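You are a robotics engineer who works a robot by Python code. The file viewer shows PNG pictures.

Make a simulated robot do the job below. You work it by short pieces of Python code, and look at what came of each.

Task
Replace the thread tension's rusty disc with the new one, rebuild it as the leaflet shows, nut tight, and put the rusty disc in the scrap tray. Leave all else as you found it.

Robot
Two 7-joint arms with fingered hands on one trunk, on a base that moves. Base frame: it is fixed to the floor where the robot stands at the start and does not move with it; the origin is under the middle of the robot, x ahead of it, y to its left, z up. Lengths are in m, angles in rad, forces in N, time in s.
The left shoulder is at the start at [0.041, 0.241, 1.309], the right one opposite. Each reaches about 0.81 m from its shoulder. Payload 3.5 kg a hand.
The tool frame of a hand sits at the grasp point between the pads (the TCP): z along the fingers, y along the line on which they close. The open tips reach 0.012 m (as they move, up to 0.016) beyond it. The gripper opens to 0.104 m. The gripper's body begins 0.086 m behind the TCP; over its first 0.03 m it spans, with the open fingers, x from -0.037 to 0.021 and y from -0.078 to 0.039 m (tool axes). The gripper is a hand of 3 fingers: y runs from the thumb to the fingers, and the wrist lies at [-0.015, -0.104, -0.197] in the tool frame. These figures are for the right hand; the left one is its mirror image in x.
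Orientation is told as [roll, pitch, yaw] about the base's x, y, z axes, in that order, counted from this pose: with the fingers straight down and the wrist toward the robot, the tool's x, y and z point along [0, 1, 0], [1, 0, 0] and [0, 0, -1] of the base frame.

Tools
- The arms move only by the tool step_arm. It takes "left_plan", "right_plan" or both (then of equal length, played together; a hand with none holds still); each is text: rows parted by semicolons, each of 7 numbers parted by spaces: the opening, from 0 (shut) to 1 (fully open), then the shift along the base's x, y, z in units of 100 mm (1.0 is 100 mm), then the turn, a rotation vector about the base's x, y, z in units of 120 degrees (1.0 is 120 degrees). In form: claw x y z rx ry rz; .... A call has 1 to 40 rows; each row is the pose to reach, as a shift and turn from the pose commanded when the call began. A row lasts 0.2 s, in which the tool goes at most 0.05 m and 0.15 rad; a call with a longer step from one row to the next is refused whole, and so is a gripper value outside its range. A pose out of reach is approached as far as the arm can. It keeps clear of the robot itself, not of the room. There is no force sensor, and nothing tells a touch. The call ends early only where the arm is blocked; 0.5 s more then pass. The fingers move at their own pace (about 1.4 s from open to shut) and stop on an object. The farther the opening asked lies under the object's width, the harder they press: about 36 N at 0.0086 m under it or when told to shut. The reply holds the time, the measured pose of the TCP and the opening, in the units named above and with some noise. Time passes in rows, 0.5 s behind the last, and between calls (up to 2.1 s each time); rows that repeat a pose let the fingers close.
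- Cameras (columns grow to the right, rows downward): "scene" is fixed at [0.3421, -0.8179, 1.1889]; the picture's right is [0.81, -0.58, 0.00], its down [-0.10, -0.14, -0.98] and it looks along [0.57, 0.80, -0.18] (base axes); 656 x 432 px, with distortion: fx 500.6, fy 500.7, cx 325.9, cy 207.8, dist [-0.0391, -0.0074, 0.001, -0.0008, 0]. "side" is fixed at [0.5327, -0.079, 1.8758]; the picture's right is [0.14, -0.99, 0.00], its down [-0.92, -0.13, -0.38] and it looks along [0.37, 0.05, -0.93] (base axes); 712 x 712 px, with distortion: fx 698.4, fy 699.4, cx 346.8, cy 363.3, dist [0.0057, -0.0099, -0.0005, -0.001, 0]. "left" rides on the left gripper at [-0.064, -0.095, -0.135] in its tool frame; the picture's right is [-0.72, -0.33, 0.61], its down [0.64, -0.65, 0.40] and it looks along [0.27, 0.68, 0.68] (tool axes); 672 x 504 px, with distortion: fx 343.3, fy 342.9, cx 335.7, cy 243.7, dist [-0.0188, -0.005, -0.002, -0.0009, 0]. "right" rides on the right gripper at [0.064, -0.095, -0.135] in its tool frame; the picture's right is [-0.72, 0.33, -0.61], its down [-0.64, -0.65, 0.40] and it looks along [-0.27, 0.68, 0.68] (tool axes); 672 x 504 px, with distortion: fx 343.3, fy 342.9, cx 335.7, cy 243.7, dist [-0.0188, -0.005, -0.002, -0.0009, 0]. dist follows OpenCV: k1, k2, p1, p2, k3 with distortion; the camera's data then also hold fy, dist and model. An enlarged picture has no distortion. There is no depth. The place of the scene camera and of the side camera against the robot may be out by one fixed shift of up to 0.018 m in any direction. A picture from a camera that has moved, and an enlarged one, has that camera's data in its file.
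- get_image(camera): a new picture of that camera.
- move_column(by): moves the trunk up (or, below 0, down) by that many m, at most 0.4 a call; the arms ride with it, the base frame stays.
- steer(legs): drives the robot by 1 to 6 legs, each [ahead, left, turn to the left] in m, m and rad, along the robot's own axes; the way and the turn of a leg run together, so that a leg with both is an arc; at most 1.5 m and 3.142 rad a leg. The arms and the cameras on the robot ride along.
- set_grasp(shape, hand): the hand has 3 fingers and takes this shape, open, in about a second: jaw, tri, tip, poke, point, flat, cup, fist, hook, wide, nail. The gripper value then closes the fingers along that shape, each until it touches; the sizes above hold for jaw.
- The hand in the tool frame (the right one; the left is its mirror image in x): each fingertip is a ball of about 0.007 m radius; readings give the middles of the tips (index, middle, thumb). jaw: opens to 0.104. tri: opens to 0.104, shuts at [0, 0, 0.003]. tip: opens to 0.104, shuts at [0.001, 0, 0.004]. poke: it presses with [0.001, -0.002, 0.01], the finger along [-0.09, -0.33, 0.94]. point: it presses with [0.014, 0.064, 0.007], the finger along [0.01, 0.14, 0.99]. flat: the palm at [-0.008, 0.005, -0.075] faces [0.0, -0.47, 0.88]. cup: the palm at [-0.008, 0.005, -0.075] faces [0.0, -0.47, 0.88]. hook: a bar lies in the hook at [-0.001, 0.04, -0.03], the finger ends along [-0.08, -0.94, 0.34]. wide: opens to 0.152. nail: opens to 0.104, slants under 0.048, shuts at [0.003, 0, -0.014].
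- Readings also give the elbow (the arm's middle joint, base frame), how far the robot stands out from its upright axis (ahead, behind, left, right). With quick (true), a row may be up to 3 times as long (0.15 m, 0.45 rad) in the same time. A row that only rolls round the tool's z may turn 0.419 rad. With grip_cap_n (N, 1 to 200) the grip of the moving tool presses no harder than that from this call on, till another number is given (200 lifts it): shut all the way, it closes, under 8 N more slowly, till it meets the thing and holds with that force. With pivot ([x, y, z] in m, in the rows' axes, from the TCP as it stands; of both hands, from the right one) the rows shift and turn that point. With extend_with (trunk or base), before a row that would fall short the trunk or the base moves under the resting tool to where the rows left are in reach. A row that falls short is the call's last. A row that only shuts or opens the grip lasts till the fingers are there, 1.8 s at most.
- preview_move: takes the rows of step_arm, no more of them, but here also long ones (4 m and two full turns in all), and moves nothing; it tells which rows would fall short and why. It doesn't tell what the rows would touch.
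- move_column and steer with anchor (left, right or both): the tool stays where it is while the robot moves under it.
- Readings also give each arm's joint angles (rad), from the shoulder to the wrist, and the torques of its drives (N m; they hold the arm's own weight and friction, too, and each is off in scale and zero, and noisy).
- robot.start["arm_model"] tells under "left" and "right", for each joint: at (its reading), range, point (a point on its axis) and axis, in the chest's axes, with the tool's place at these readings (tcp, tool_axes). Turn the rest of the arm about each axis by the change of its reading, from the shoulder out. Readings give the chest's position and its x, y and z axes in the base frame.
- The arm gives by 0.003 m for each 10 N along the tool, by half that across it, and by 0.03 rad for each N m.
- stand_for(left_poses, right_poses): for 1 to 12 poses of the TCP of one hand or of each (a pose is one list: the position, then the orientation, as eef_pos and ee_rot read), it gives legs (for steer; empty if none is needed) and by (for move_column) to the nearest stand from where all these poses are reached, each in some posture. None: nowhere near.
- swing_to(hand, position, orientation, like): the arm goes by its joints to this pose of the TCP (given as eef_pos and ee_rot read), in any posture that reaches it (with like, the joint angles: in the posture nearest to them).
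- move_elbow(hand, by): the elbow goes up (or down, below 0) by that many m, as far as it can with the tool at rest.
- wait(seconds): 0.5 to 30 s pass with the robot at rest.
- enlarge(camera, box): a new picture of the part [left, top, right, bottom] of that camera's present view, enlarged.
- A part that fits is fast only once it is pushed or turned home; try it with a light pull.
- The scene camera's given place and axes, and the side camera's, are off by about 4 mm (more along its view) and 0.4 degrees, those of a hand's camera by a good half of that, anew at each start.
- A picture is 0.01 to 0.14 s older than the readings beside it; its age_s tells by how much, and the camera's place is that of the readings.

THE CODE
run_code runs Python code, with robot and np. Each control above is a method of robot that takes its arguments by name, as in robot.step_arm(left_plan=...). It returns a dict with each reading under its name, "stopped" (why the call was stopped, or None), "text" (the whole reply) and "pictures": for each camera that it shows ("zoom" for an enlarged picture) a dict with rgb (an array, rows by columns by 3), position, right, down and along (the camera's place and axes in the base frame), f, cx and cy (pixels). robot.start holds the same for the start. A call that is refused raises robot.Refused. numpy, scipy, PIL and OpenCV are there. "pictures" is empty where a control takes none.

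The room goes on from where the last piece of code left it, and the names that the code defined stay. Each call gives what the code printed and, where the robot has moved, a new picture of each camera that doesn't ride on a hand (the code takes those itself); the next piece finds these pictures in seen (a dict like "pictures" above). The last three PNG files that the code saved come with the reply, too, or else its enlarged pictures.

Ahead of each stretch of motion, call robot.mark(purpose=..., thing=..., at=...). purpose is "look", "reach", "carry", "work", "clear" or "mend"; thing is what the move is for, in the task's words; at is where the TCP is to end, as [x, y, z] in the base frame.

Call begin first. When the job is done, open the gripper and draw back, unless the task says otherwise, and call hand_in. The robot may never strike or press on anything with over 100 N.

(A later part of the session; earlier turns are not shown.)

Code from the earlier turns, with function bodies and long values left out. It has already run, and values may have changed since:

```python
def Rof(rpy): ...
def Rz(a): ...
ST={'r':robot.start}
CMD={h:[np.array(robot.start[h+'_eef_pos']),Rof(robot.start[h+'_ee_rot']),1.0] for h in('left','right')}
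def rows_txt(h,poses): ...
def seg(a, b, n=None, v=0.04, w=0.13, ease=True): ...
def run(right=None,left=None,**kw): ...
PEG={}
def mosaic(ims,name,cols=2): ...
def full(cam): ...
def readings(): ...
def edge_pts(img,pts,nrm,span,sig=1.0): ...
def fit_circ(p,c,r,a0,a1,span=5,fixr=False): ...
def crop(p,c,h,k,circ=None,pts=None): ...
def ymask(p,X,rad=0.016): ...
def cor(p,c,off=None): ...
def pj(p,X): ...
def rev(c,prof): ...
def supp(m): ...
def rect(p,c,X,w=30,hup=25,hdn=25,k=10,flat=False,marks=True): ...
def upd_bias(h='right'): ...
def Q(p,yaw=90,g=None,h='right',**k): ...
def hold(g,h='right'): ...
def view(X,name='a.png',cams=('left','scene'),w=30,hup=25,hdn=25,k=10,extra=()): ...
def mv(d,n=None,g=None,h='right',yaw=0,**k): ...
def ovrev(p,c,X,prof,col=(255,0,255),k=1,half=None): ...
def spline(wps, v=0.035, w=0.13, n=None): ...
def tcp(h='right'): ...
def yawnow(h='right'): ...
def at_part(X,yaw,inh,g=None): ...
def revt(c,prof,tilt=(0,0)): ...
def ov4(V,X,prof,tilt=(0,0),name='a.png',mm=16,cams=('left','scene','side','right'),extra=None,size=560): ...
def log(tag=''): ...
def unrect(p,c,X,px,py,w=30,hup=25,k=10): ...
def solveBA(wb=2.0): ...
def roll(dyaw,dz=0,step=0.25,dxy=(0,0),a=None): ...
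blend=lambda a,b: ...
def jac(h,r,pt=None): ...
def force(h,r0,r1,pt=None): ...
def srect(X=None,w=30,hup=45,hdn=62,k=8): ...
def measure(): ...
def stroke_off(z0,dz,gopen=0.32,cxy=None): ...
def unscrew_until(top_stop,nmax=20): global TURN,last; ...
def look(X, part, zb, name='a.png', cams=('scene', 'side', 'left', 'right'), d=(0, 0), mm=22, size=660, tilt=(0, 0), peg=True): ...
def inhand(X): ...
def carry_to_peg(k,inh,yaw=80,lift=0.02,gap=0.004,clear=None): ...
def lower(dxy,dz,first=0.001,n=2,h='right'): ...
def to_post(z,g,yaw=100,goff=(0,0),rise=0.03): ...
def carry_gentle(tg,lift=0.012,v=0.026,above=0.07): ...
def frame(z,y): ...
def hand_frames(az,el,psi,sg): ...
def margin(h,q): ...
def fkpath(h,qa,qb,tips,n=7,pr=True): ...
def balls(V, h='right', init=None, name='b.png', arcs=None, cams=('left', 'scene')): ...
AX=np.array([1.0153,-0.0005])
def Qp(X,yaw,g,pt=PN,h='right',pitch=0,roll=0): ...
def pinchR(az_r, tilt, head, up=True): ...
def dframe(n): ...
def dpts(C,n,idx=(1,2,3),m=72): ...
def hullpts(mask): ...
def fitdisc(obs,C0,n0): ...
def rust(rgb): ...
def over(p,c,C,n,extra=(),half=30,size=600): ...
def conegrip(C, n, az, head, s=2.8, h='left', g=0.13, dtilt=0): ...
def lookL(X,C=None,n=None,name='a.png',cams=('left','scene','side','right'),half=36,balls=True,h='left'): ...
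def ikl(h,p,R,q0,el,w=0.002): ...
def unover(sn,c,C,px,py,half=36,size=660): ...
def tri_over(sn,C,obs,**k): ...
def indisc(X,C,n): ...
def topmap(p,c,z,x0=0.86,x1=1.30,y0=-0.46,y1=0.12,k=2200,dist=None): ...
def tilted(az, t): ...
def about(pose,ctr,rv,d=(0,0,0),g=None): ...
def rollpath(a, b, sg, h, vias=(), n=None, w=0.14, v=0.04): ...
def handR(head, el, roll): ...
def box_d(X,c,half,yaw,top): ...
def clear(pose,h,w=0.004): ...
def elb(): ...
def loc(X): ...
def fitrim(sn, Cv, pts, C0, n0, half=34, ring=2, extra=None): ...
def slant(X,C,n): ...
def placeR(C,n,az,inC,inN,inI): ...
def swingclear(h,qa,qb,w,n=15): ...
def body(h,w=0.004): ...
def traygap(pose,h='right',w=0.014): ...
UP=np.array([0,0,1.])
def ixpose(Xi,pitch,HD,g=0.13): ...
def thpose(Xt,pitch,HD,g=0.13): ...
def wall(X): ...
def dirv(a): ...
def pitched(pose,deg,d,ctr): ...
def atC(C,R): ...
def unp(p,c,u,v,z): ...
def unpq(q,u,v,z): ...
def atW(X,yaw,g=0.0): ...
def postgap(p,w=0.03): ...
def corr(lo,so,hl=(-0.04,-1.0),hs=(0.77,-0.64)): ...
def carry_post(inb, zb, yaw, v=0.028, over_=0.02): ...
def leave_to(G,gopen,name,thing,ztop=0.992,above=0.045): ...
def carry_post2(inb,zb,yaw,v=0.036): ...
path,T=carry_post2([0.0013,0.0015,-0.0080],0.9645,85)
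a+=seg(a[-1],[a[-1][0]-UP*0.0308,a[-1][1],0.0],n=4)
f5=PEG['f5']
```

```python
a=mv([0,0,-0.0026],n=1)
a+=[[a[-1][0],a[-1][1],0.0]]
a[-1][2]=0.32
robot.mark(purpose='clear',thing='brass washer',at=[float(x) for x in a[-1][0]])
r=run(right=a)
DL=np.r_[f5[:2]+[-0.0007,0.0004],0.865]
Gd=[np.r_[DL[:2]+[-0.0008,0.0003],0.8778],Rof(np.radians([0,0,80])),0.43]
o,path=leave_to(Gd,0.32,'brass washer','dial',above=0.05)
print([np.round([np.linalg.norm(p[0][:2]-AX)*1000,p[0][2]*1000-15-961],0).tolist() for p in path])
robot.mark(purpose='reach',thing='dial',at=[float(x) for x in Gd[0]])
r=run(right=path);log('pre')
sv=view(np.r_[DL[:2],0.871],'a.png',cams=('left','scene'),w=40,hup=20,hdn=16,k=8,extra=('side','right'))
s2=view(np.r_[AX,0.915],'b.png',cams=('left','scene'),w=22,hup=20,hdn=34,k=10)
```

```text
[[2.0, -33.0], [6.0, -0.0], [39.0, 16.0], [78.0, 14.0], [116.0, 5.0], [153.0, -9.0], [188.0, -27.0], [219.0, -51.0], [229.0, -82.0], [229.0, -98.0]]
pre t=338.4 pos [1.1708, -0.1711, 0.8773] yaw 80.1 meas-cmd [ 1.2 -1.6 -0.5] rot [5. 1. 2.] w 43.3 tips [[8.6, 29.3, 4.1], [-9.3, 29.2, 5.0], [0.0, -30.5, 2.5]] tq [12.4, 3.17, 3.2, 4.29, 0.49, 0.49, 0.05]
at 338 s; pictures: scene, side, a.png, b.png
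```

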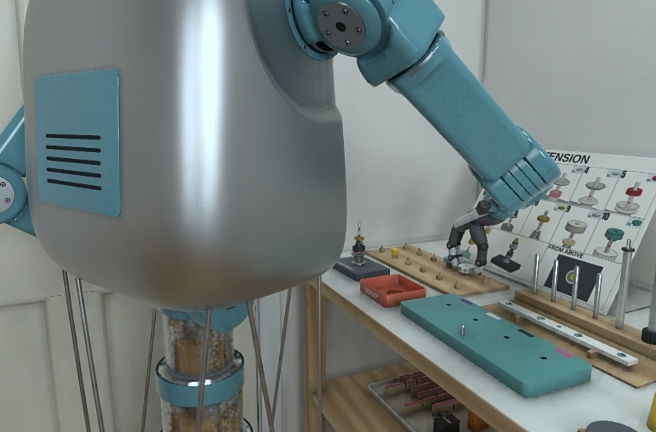

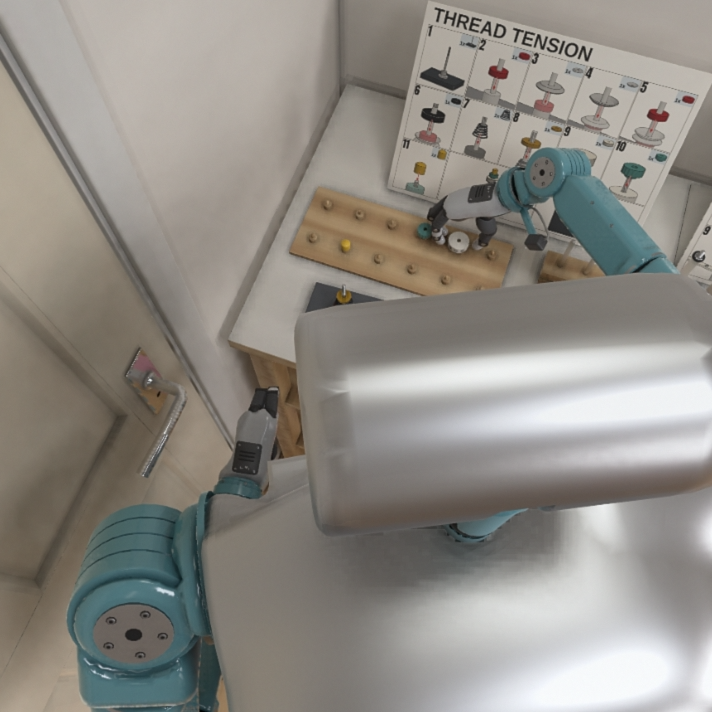

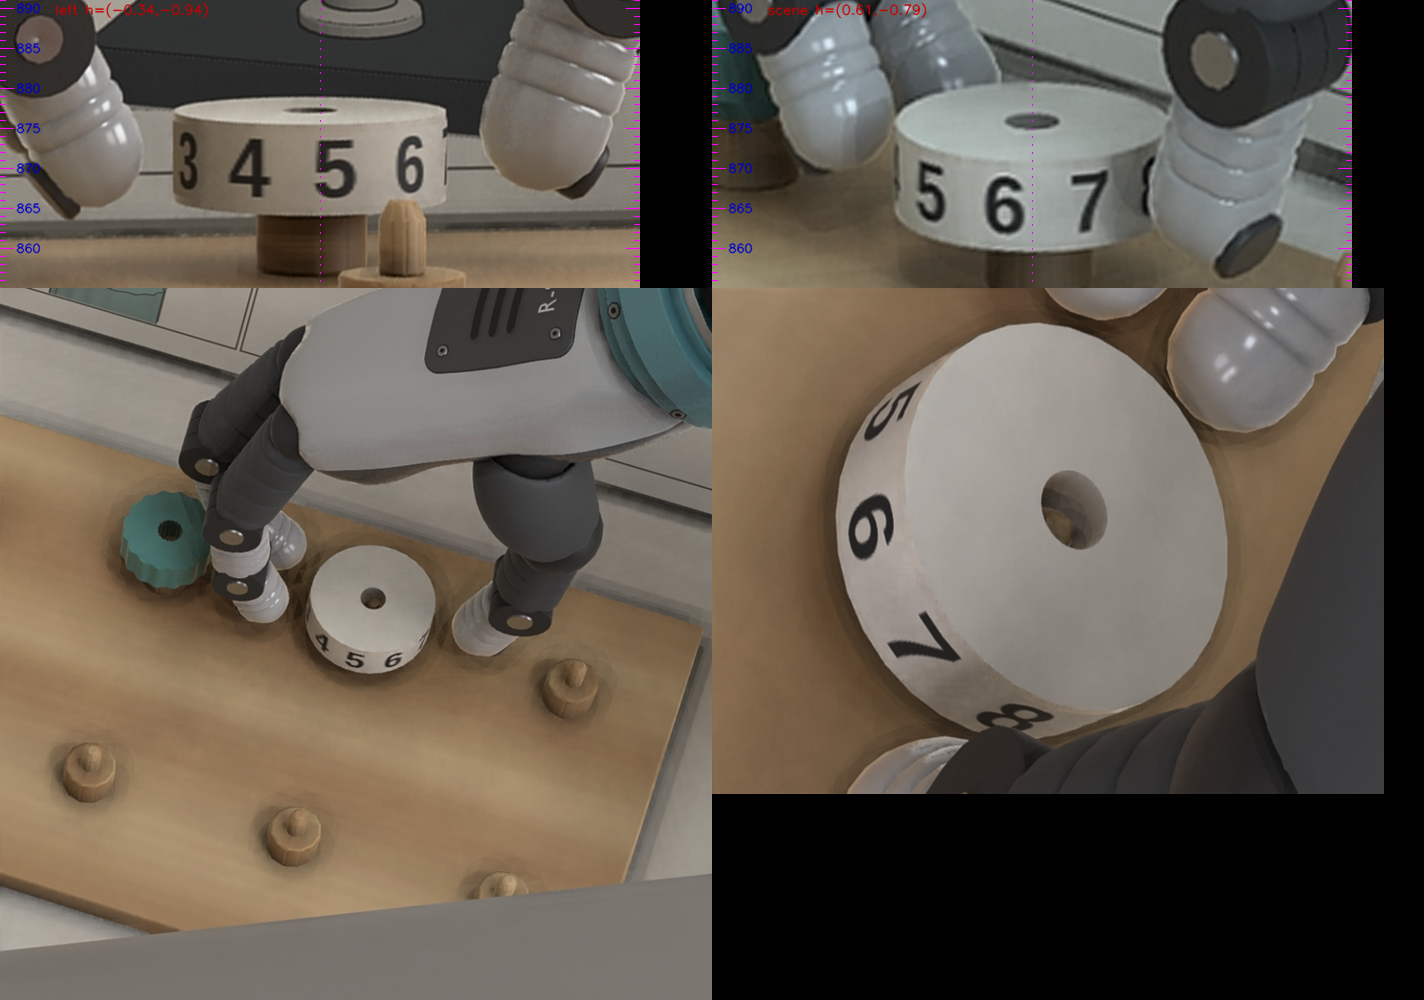

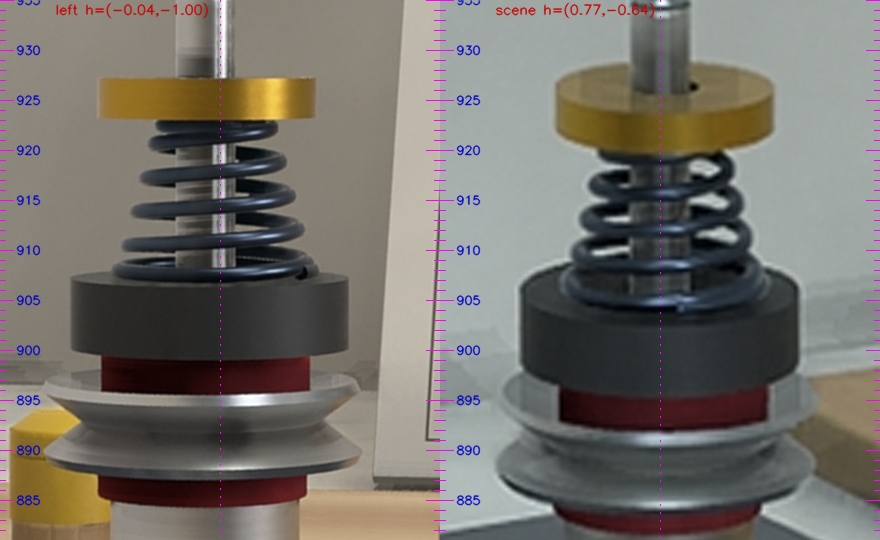

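```python
a=mv([-0.0018,0.0002,-0.0008],n=1);a+=[[a[-1][0],a[-1][1],0.0]]
r=run(right=a,grip_cap_n=10);log('grip')
robot.mark(purpose='carry',thing='dial',at=[float(AX[0]),float(AX[1]),0.939])
c0=CMD['right']
r=run(right=[[c0[0]+UP*z,c0[1],0.0] for z in(0.003,0.010,0.017)]);log('up')
sv=view(np.r_[DL[:2],0.882],'a.png',cams=('left','scene'),w=30,hup=18,hdn=18,k=11)
```

```text
grip t=340.2 pos [1.1688, -0.1701, 0.8774] yaw 80.1 meas-cmd [ 1.  -0.8  0.4] rot [3. 1. 2.] w 25.5 tips [[9.0, 19.3, 4.7], [-9.5, 19.6, 4.3], [-0.2, -21.9, 2.9]] tq [13.23, 2.99, 3.46, 4.06, 0.53, 0.46, 0.02]
up t=341.1 pos [1.1699, -0.1702, 0.895] yaw 80.1 meas-cmd [ 2.1 -0.9  1. ] rot [3. 1. 2.] w 25.2 tips [[9.0, 19.3, 4.7], [-9.5, 19.6, 4.3], [-0.2, -21.9, 2.9]] tq [13.6, 3.48, 3.62, 4.07, 0.56, 0.4, 0.0]
at 341 s; pictures: scene, side, a.png
```

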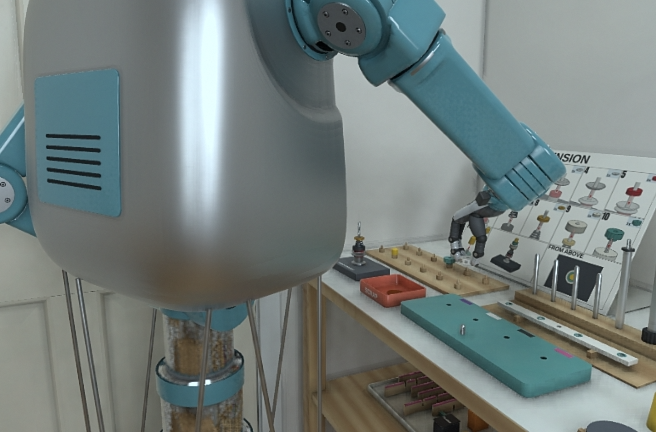

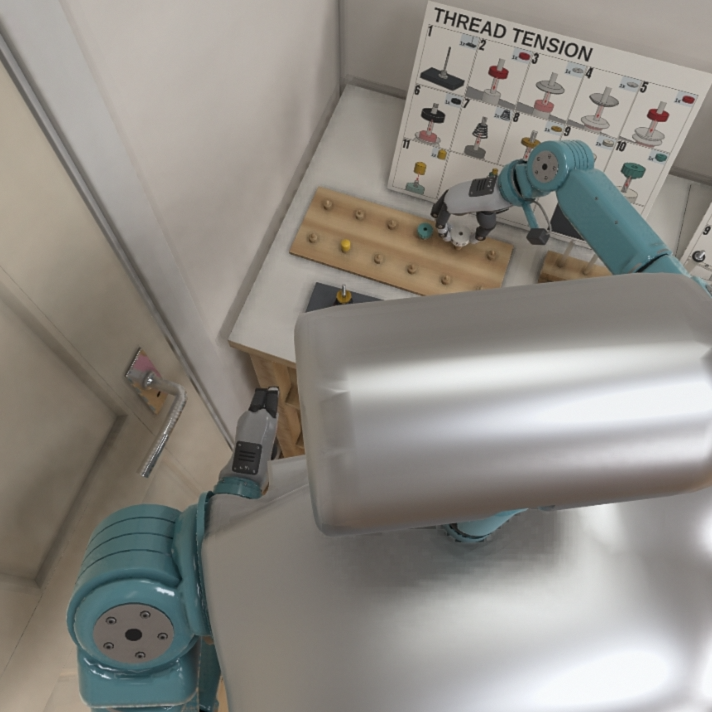

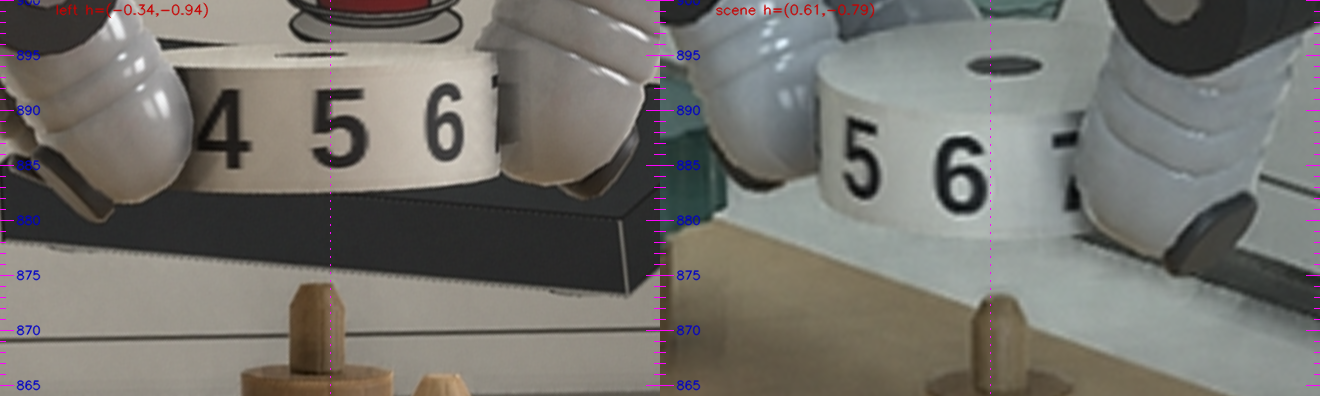

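```python
path,T=carry_post2([0.0016,0.0004,-0.0112],0.9645,100,v=0.04)
print([np.round([np.linalg.norm(p[0][:2]-AX)*1000,p[0][2]*1000-15-961],0).tolist() for p in path])
r=run(right=path);log('hover')
sv=view(np.r_[AX,0.967],'a.png',cams=('left','scene'),w=24,hup=16,hdn=12,k=14)
```

```text
[[227.0, -67.0], [207.0, -42.0], [176.0, -20.0], [143.0, -1.0], [108.0, 15.0], [71.0, 24.0], [33.0, 25.0], [3.0, 18.0], [2.0, 4.0], [2.0, -0.0]]
hover t=343.4 pos [1.0143, -0.0014, 0.9748] yaw 99.9 meas-cmd [ 0.4  0.  -0.9] rot [-5. -2. -1.] w 25.3 tips [[9.0, 19.3, 4.7], [-9.5, 19.6, 4.3], [-0.2, -21.9, 2.9]] tq [12.23, -0.78, 4.14, 3.98, 0.43, 0.72, -0.02]
at 343 s; pictures: scene, side, a.png
```

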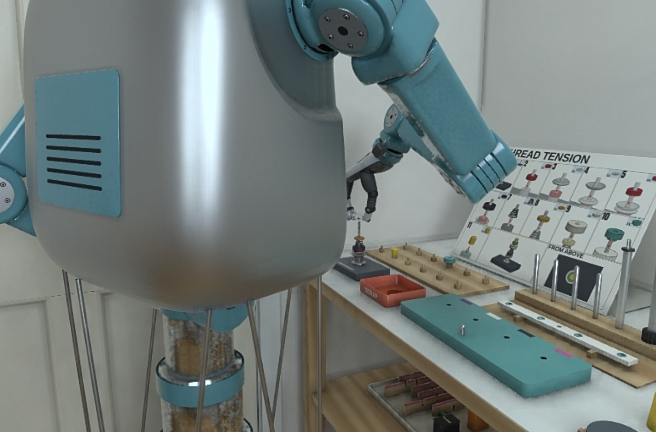

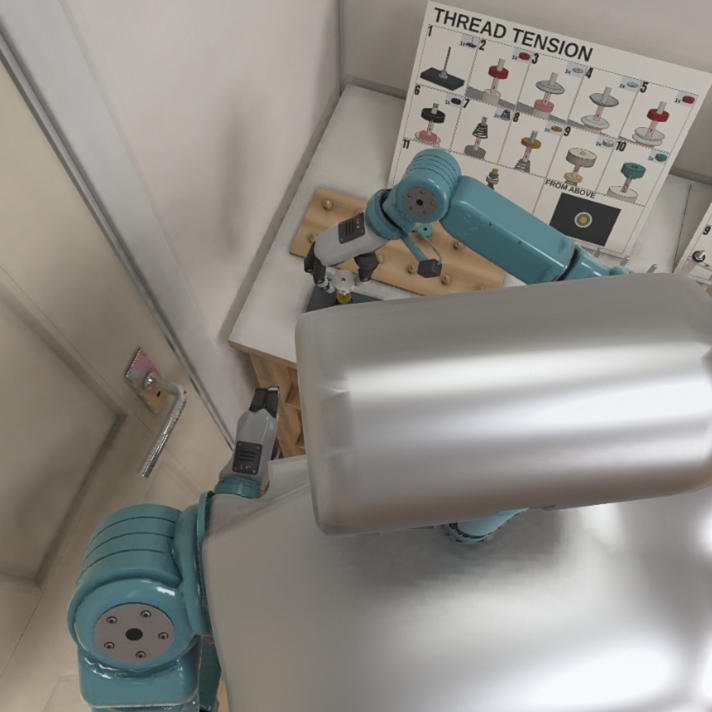

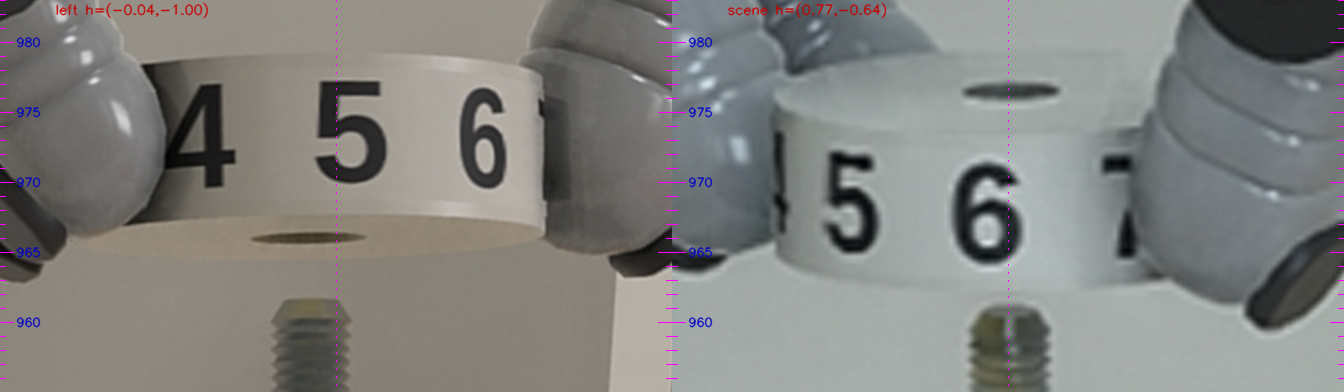

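```python
a=lower((-0.1,-0.35),0.012)
a+=seg(a[-1],[a[-1][0]-UP*0.0263,a[-1][1],0.0],n=4)
r=run(right=a);log('down')
sv=view(np.r_[AX,0.928],'a.png',cams=('left','scene'),w=26,hup=20,hdn=18,k=13)
f4=PEG['f4']
s2=view(np.r_[f4[:2],0.870],'b.png',cams=('left','scene'),w=22,hup=14,hdn=14,k=14)
```

```text
down t=345.3 pos [1.0126, -0.0028, 0.9385] yaw 99.9 meas-cmd [-1.2 -1.   1.1] rot [-3.  0. -1.] w 25.3 tips [[9.0, 19.3, 4.7], [-9.5, 19.6, 4.3], [-0.2, -21.9, 2.9]] tq [12.35, -0.99, 3.82, 4.21, 0.36, 0.7, -0.02]
at 345 s; pictures: scene, side, a.png, b.png
```

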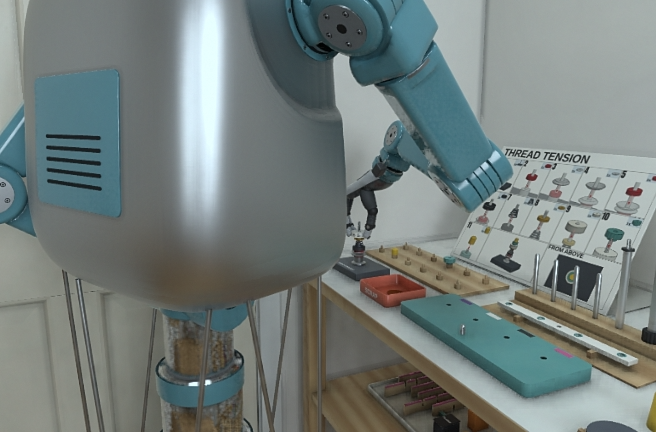

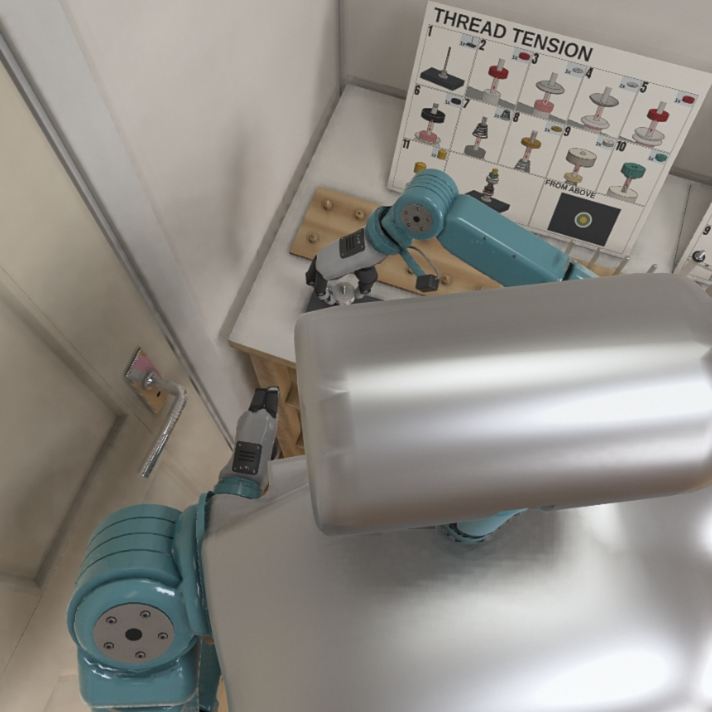

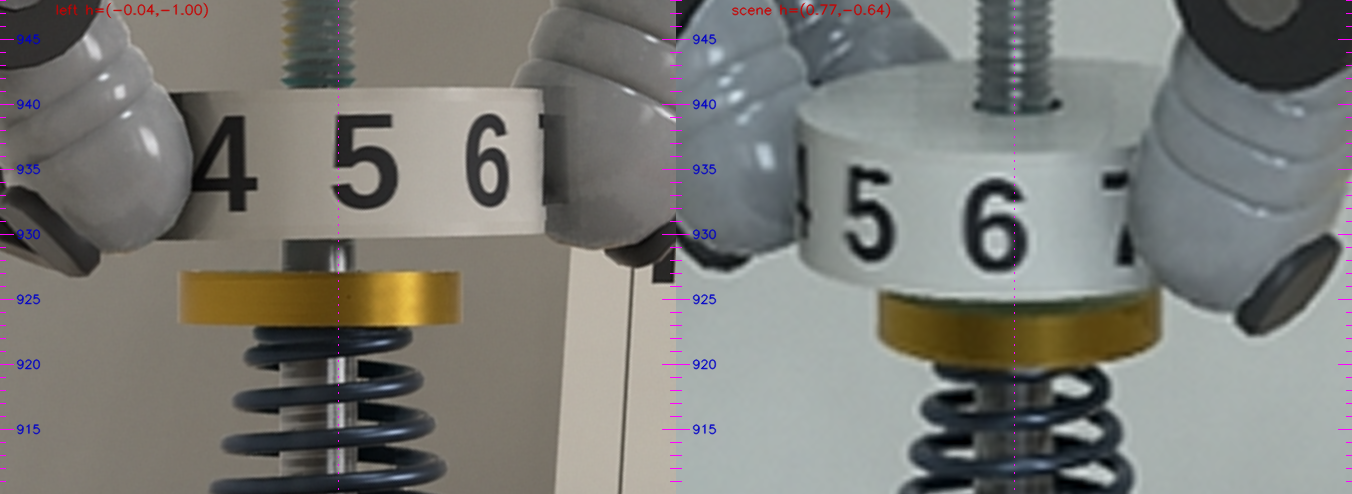

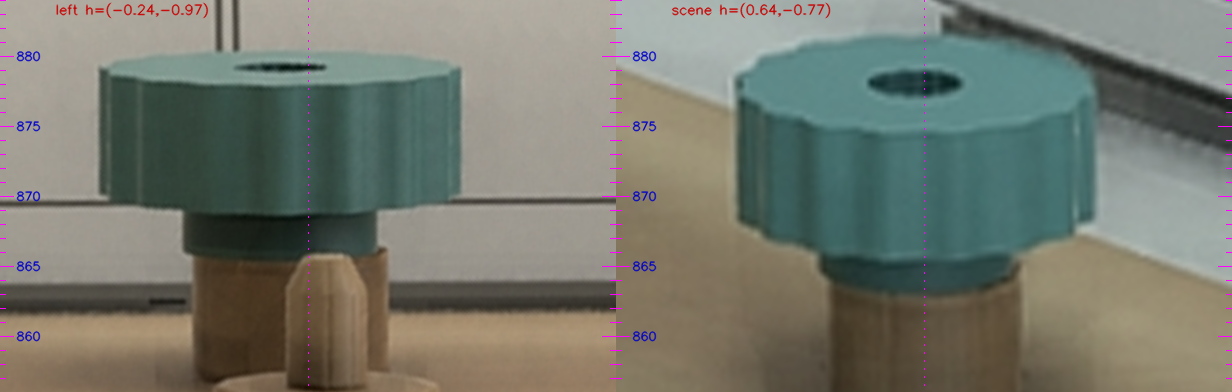

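```python
a=mv([0,0,-0.0024],n=1)
a+=[[a[-1][0],a[-1][1],0.44]]
robot.mark(purpose='clear',thing='dial',at=[float(x) for x in a[-1][0]])
r=run(right=a)
NT=np.r_[f4[:2]+[-0.0002,0.0007],0.865]
Gn=[np.r_[NT[:2]+[-0.0020,0.0003],0.8802],Rof(np.radians([0,0,80])),0.37]
o,path=leave_to(Gn,0.44,'dial','nut',above=0.05)
print([np.round([np.linalg.norm(p[0][:2]-AX)*1000,p[0][2]*1000-15-961],0).tolist() for p in path])
robot.mark(purpose='reach',thing='nut',at=[float(x) for x in Gn[0]])
r=run(right=path);log('pre')
sv=view(np.r_[NT[:2],0.873],'a.png',cams=('left','scene'),w=36,hup=20,hdn=16,k=9,extra=('side','right'))
```

```text
[[2.0, -25.0], [7.0, 8.0], [45.0, 16.0], [85.0, 10.0], [123.0, -3.0], [158.0, -22.0], [190.0, -48.0], [199.0, -80.0], [199.0, -96.0]]
pre t=349.1 pos [1.1811, -0.1112, 0.8814] yaw 79.9 meas-cmd [0.6 1.  1.2] rot [-3. -1. -1.] w 37.8 tips [[7.8, 26.7, 3.9], [-9.1, 27.1, 4.3], [1.1, -27.5, 3.2]] tq [13.76, 1.9, 2.62, 4.17, 0.46, 0.51, 0.02]
at 349 s; pictures: scene, side, a.png
```

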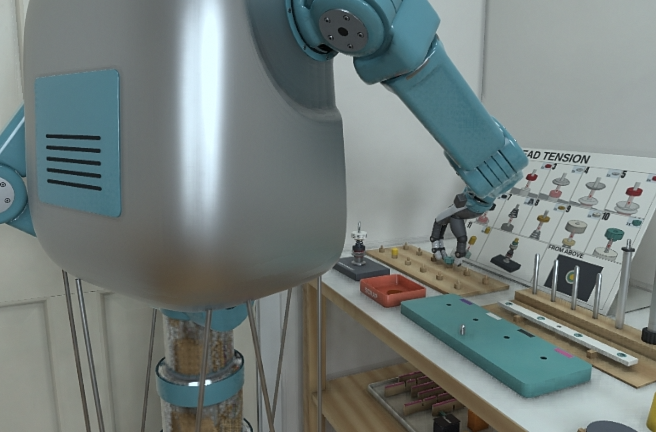

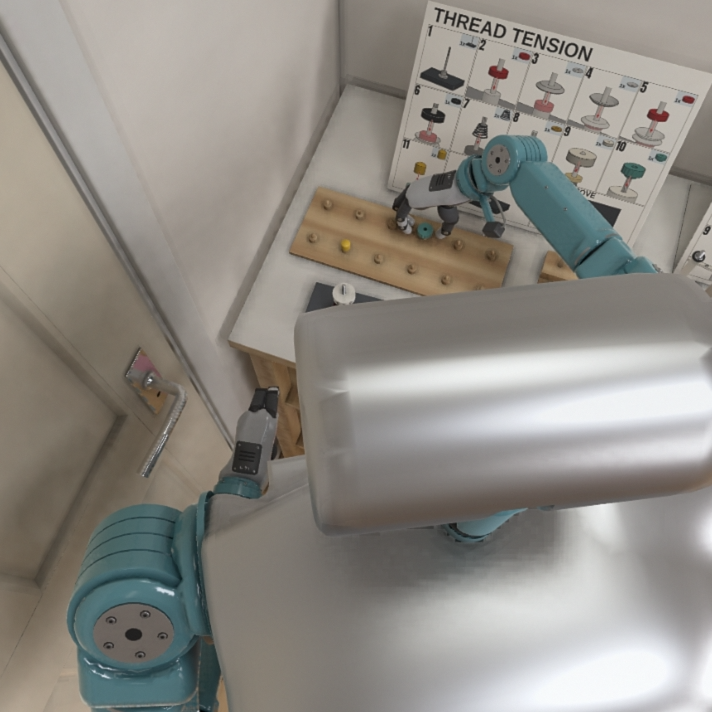

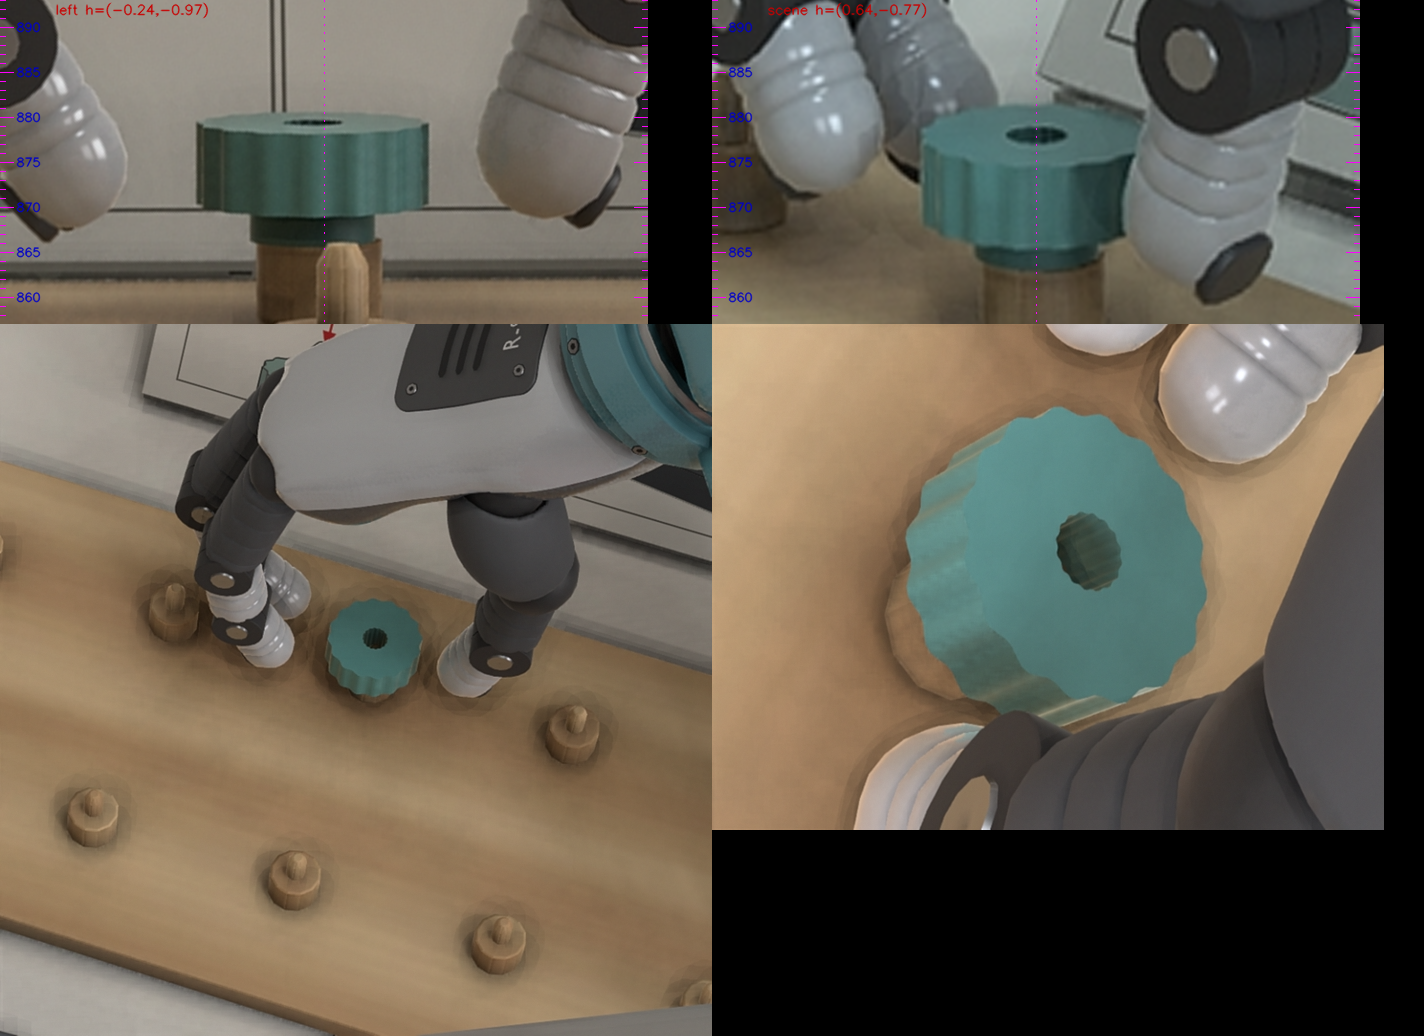

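```python
a=mv([-0.0007,-0.0006,-0.0005],n=1);a+=[[a[-1][0],a[-1][1],0.0]]
r=run(right=a,grip_cap_n=12);log('grip')
robot.mark(purpose='carry',thing='nut',at=[float(AX[0]),float(AX[1]),0.958])
c0=CMD['right']
r=run(right=[[c0[0]+UP*z,c0[1],0.0] for z in(0.003,0.010,0.017)]);log('up')
sv=view(np.r_[NT[:2],0.884],'a.png',cams=('left','scene'),w=26,hup=18,hdn=18,k=13)
```

```text
grip t=350.6 pos [1.1799, -0.1126, 0.8801] yaw 79.9 meas-cmd [0.1 0.2 0.4] rot [-5. -1. -1.] w 19.7 tips [[8.5, 13.5, 3.5], [-8.8, 15.5, 4.5], [0.8, -19.4, 3.5]] tq [14.28, 1.64, 2.92, 4.17, 0.53, 0.4, 0.01]
up t=351.8 pos [1.1794, -0.112, 0.8979] yaw 79.9 meas-cmd [-0.4  0.8  1.2] rot [-5. -1. -1.] w 18.0 tips [[9.3, 12.7, 3.8], [-9.1, 13.3, 4.2], [0.0, -18.8, 2.9]] tq [14.58, 1.83, 3.19, 4.07, 0.59, 0.48, 0.0]
at 352 s; pictures: scene, side, a.png
```

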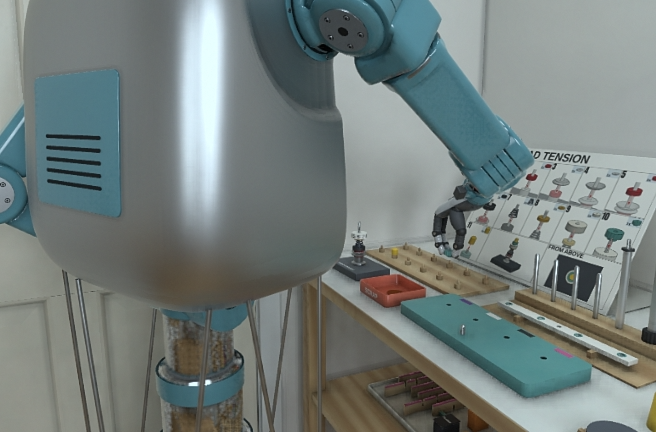

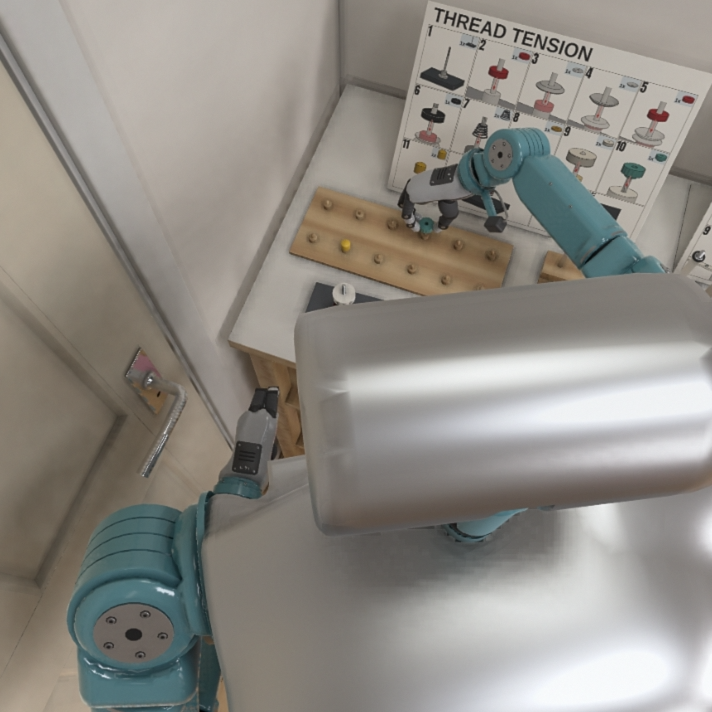

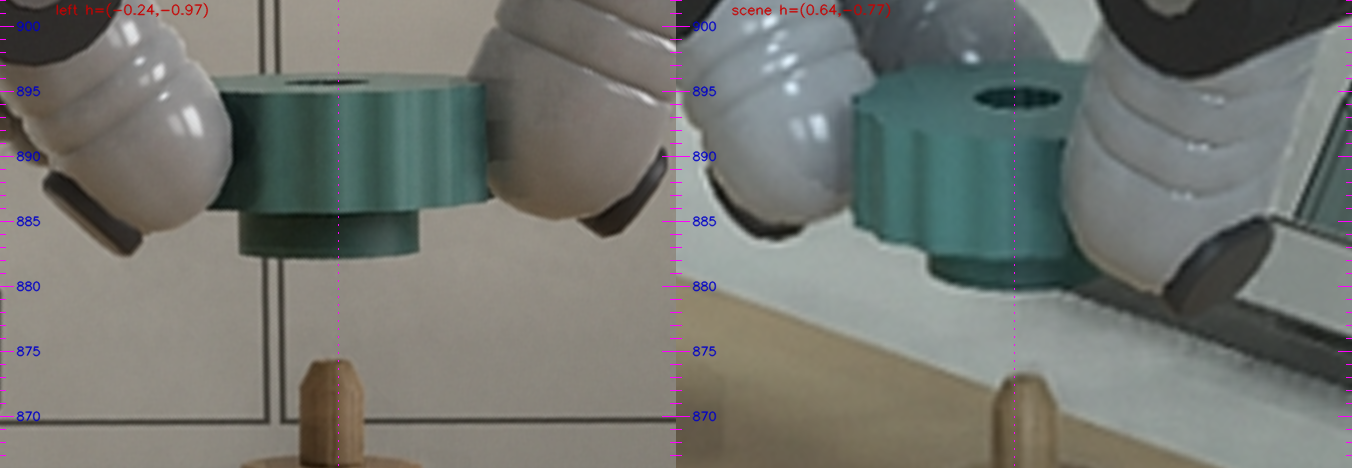

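```python
c0=CMD['right'];R=Rof(np.radians([0,0,165]))
it=np.array([-0.0009,0.0003,0.0156])
T=[np.r_[AX+[-0.0005,0.0001],0.9645]-R@it,R,0.0];T4=[T[0]+UP*0.004,R,0.0]
path=spline([c0,[c0[0]+UP*0.03,Rz(0.1)@c0[1],0.0],[np.r_[(c0[0]*0.45+T[0]*0.55)[:2],T4[0][2]+0.018],Rof(np.radians([0,0,125])),0.0],[T4[0]+UP*0.022,Rof(np.radians([0,0,160])),0.0],T4],v=0.04,w=0.14)+[T]
print(len(path),[np.round([np.linalg.norm(p[0][:2]-AX)*1000,p[0][2]*1000-16-961],0).tolist() for p in path])
pv=robot.preview_move(right_plan=rows_txt('right',path));print(pv['text'][:300])
if 'every row is in reach' in pv['text']:
    r=run(right=path);log('hover')
    sv=view(np.r_[AX,0.967],'a.png',cams=('left','scene'),w=24,hup=16,hdn=12,k=14,extra=('side','right'))
```

```text
14 [[199.0, -66.0], [187.0, -46.0], [169.0, -30.0], [148.0, -15.0], [128.0, -2.0], [108.0, 9.0], [88.0, 18.0], [68.0, 24.0], [49.0, 27.0], [30.0, 27.0], [12.0, 26.0], [1.0, 19.0], [1.0, 7.0], [1.0, 3.0]]
every row is in reach
right fingertips at the last pose, as now bent (base frame): [[1.0, -0.007, 0.976], [1.004, 0.011, 0.976], [1.033, -0.007, 0.977]]
hover t=355.0 pos [1.0145, -0.0019, 0.9798] yaw 165.0 meas-cmd [-0.4 -0.6 -0.3] rot [ 3. -1. -1.] w 16.7 tips [[7.6, 12.9, 3.2], [-9.1, 13.3, 4.2], [0.0, -18.8, 2.9]] tq [14.68, -1.49, 2.74, 2.64, 0.6, 0.04, 0.04]
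at 355 s; pictures: scene, side, a.png
```

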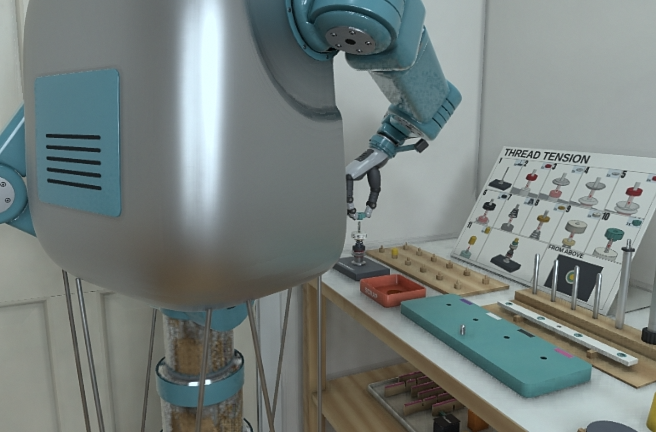

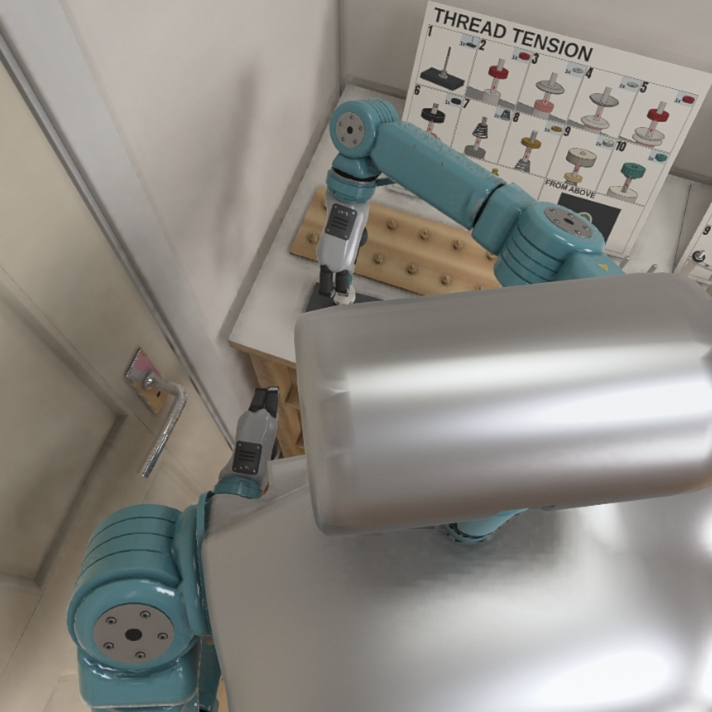

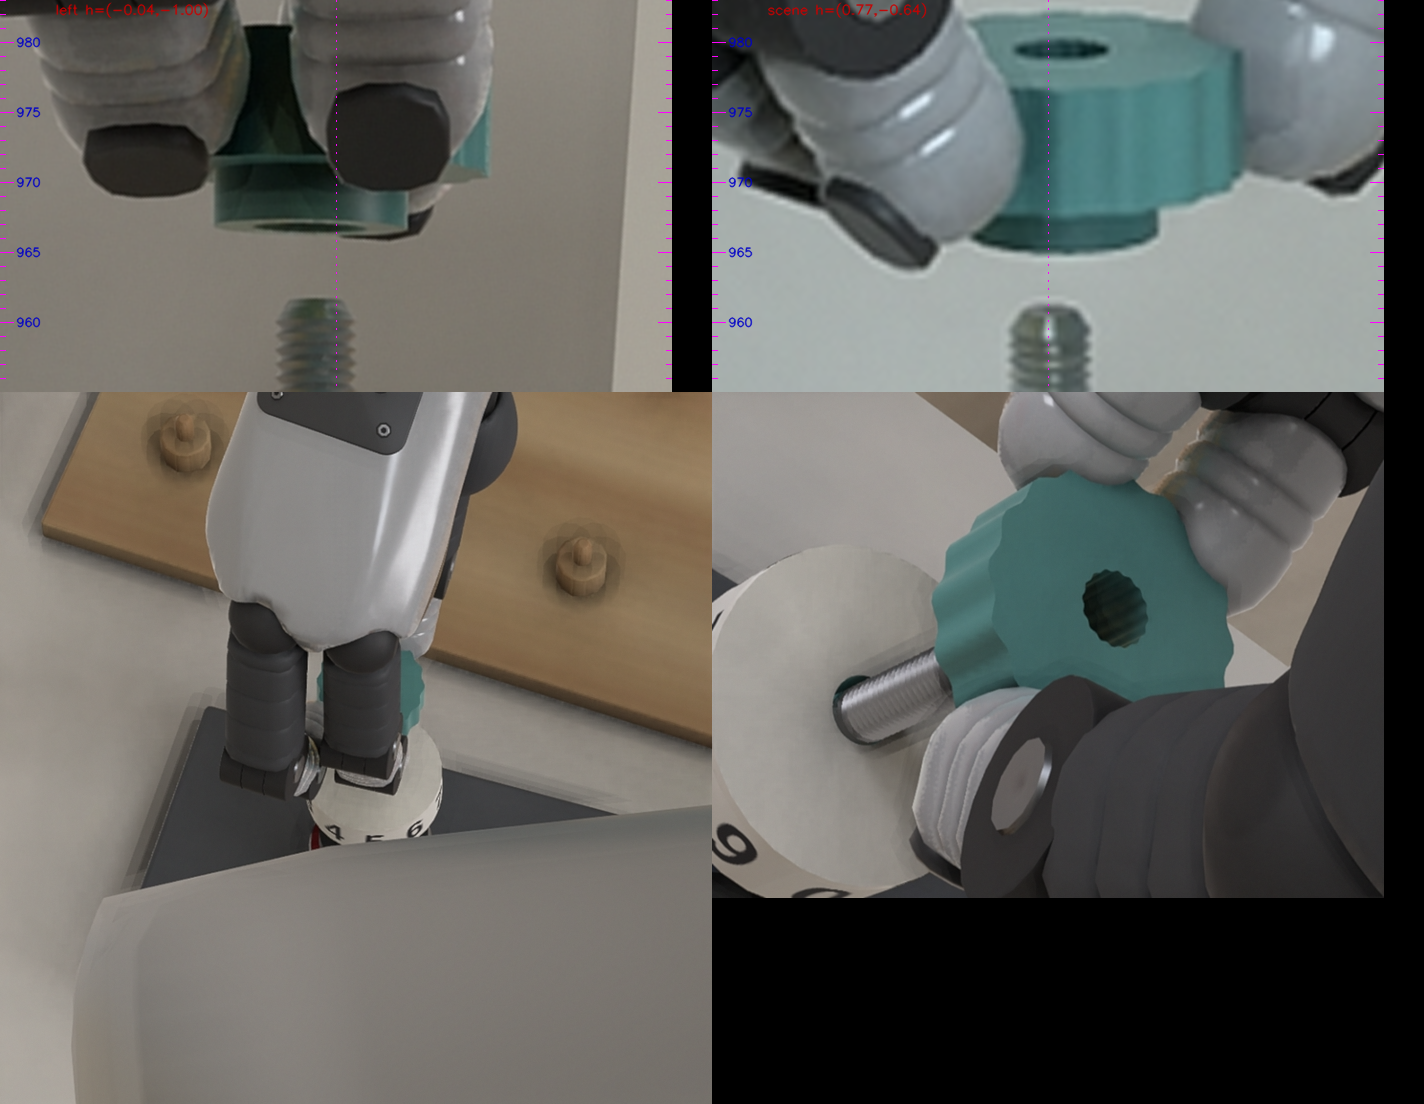

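```python
r=run(right=mv([-0.0012,-0.0003,-0.003],n=2));log('hover2')
sv=view(np.r_[AX,0.967],'a.png',cams=('left','scene'),w=24,hup=14,hdn=12,k=14)
```

```text
hover2 t=355.9 pos [1.0138, -0.0021, 0.9772] yaw 165.0 meas-cmd [ 0.1 -0.5  0.1] rot [ 1. -0. -1.] w 16.7 tips [[7.6, 12.9, 3.2], [-9.1, 13.3, 4.2], [0.0, -18.8, 2.9]] tq [14.5, -0.54, 3.26, 2.88, 0.56, -0.03, 0.04]
at 356 s; pictures: scene, side, a.png
```

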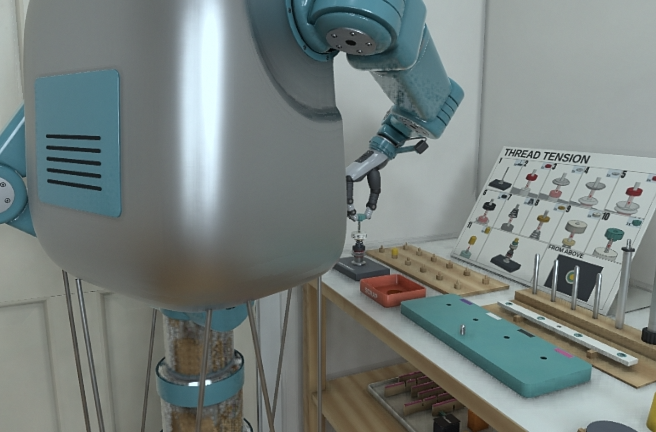

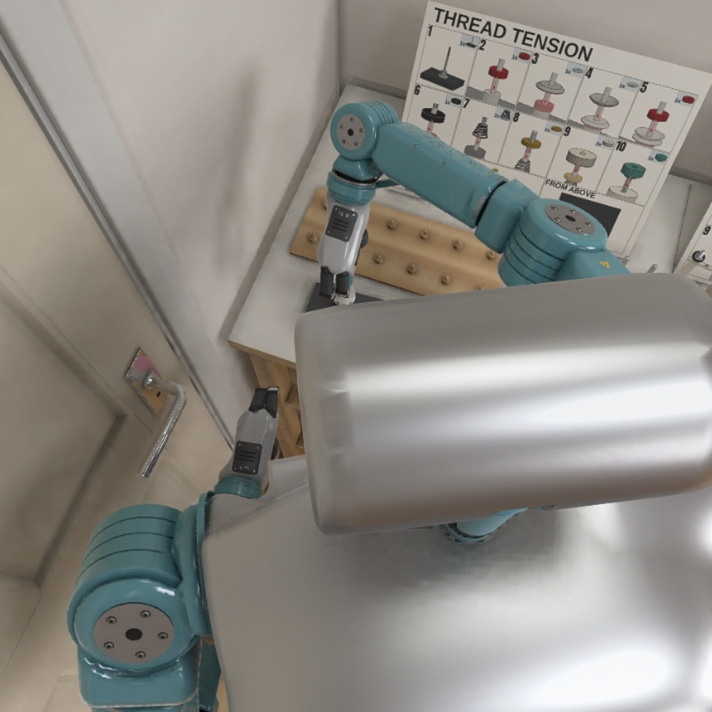

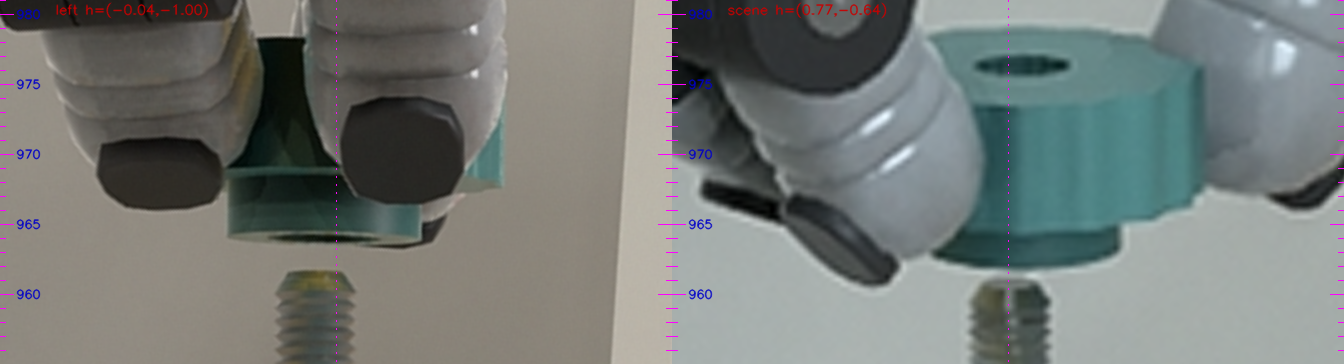

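```python
r0=ST['r']
a=lower((-0.5,0.6),0.010)
a+=seg(a[-1],[a[-1][0]-UP*0.0105,a[-1][1],0.0],n=3)
r=run(right=a);log('on');print(force('right',r0,r))
sv=view(np.r_[AX,0.948],'a.png',cams=('left','scene'),w=24,hup=18,hdn=22,k=14)
```

```text
on t=357.6 pos [1.0136, -0.0015, 0.9577] yaw 165.0 meas-cmd [ 0.4 -0.5  1.1] rot [ 1. -0. -1.] w 16.7 tips [[7.3, 13.8, 4.2], [-9.1, 13.3, 4.2], [0.0, -18.8, 2.9]] tq [14.84, -0.26, 3.11, 1.96, 0.39, 0.09, 0.0]
[-1.2337  0.0794  0.2546]
at 358 s; pictures: scene, side, a.png
```

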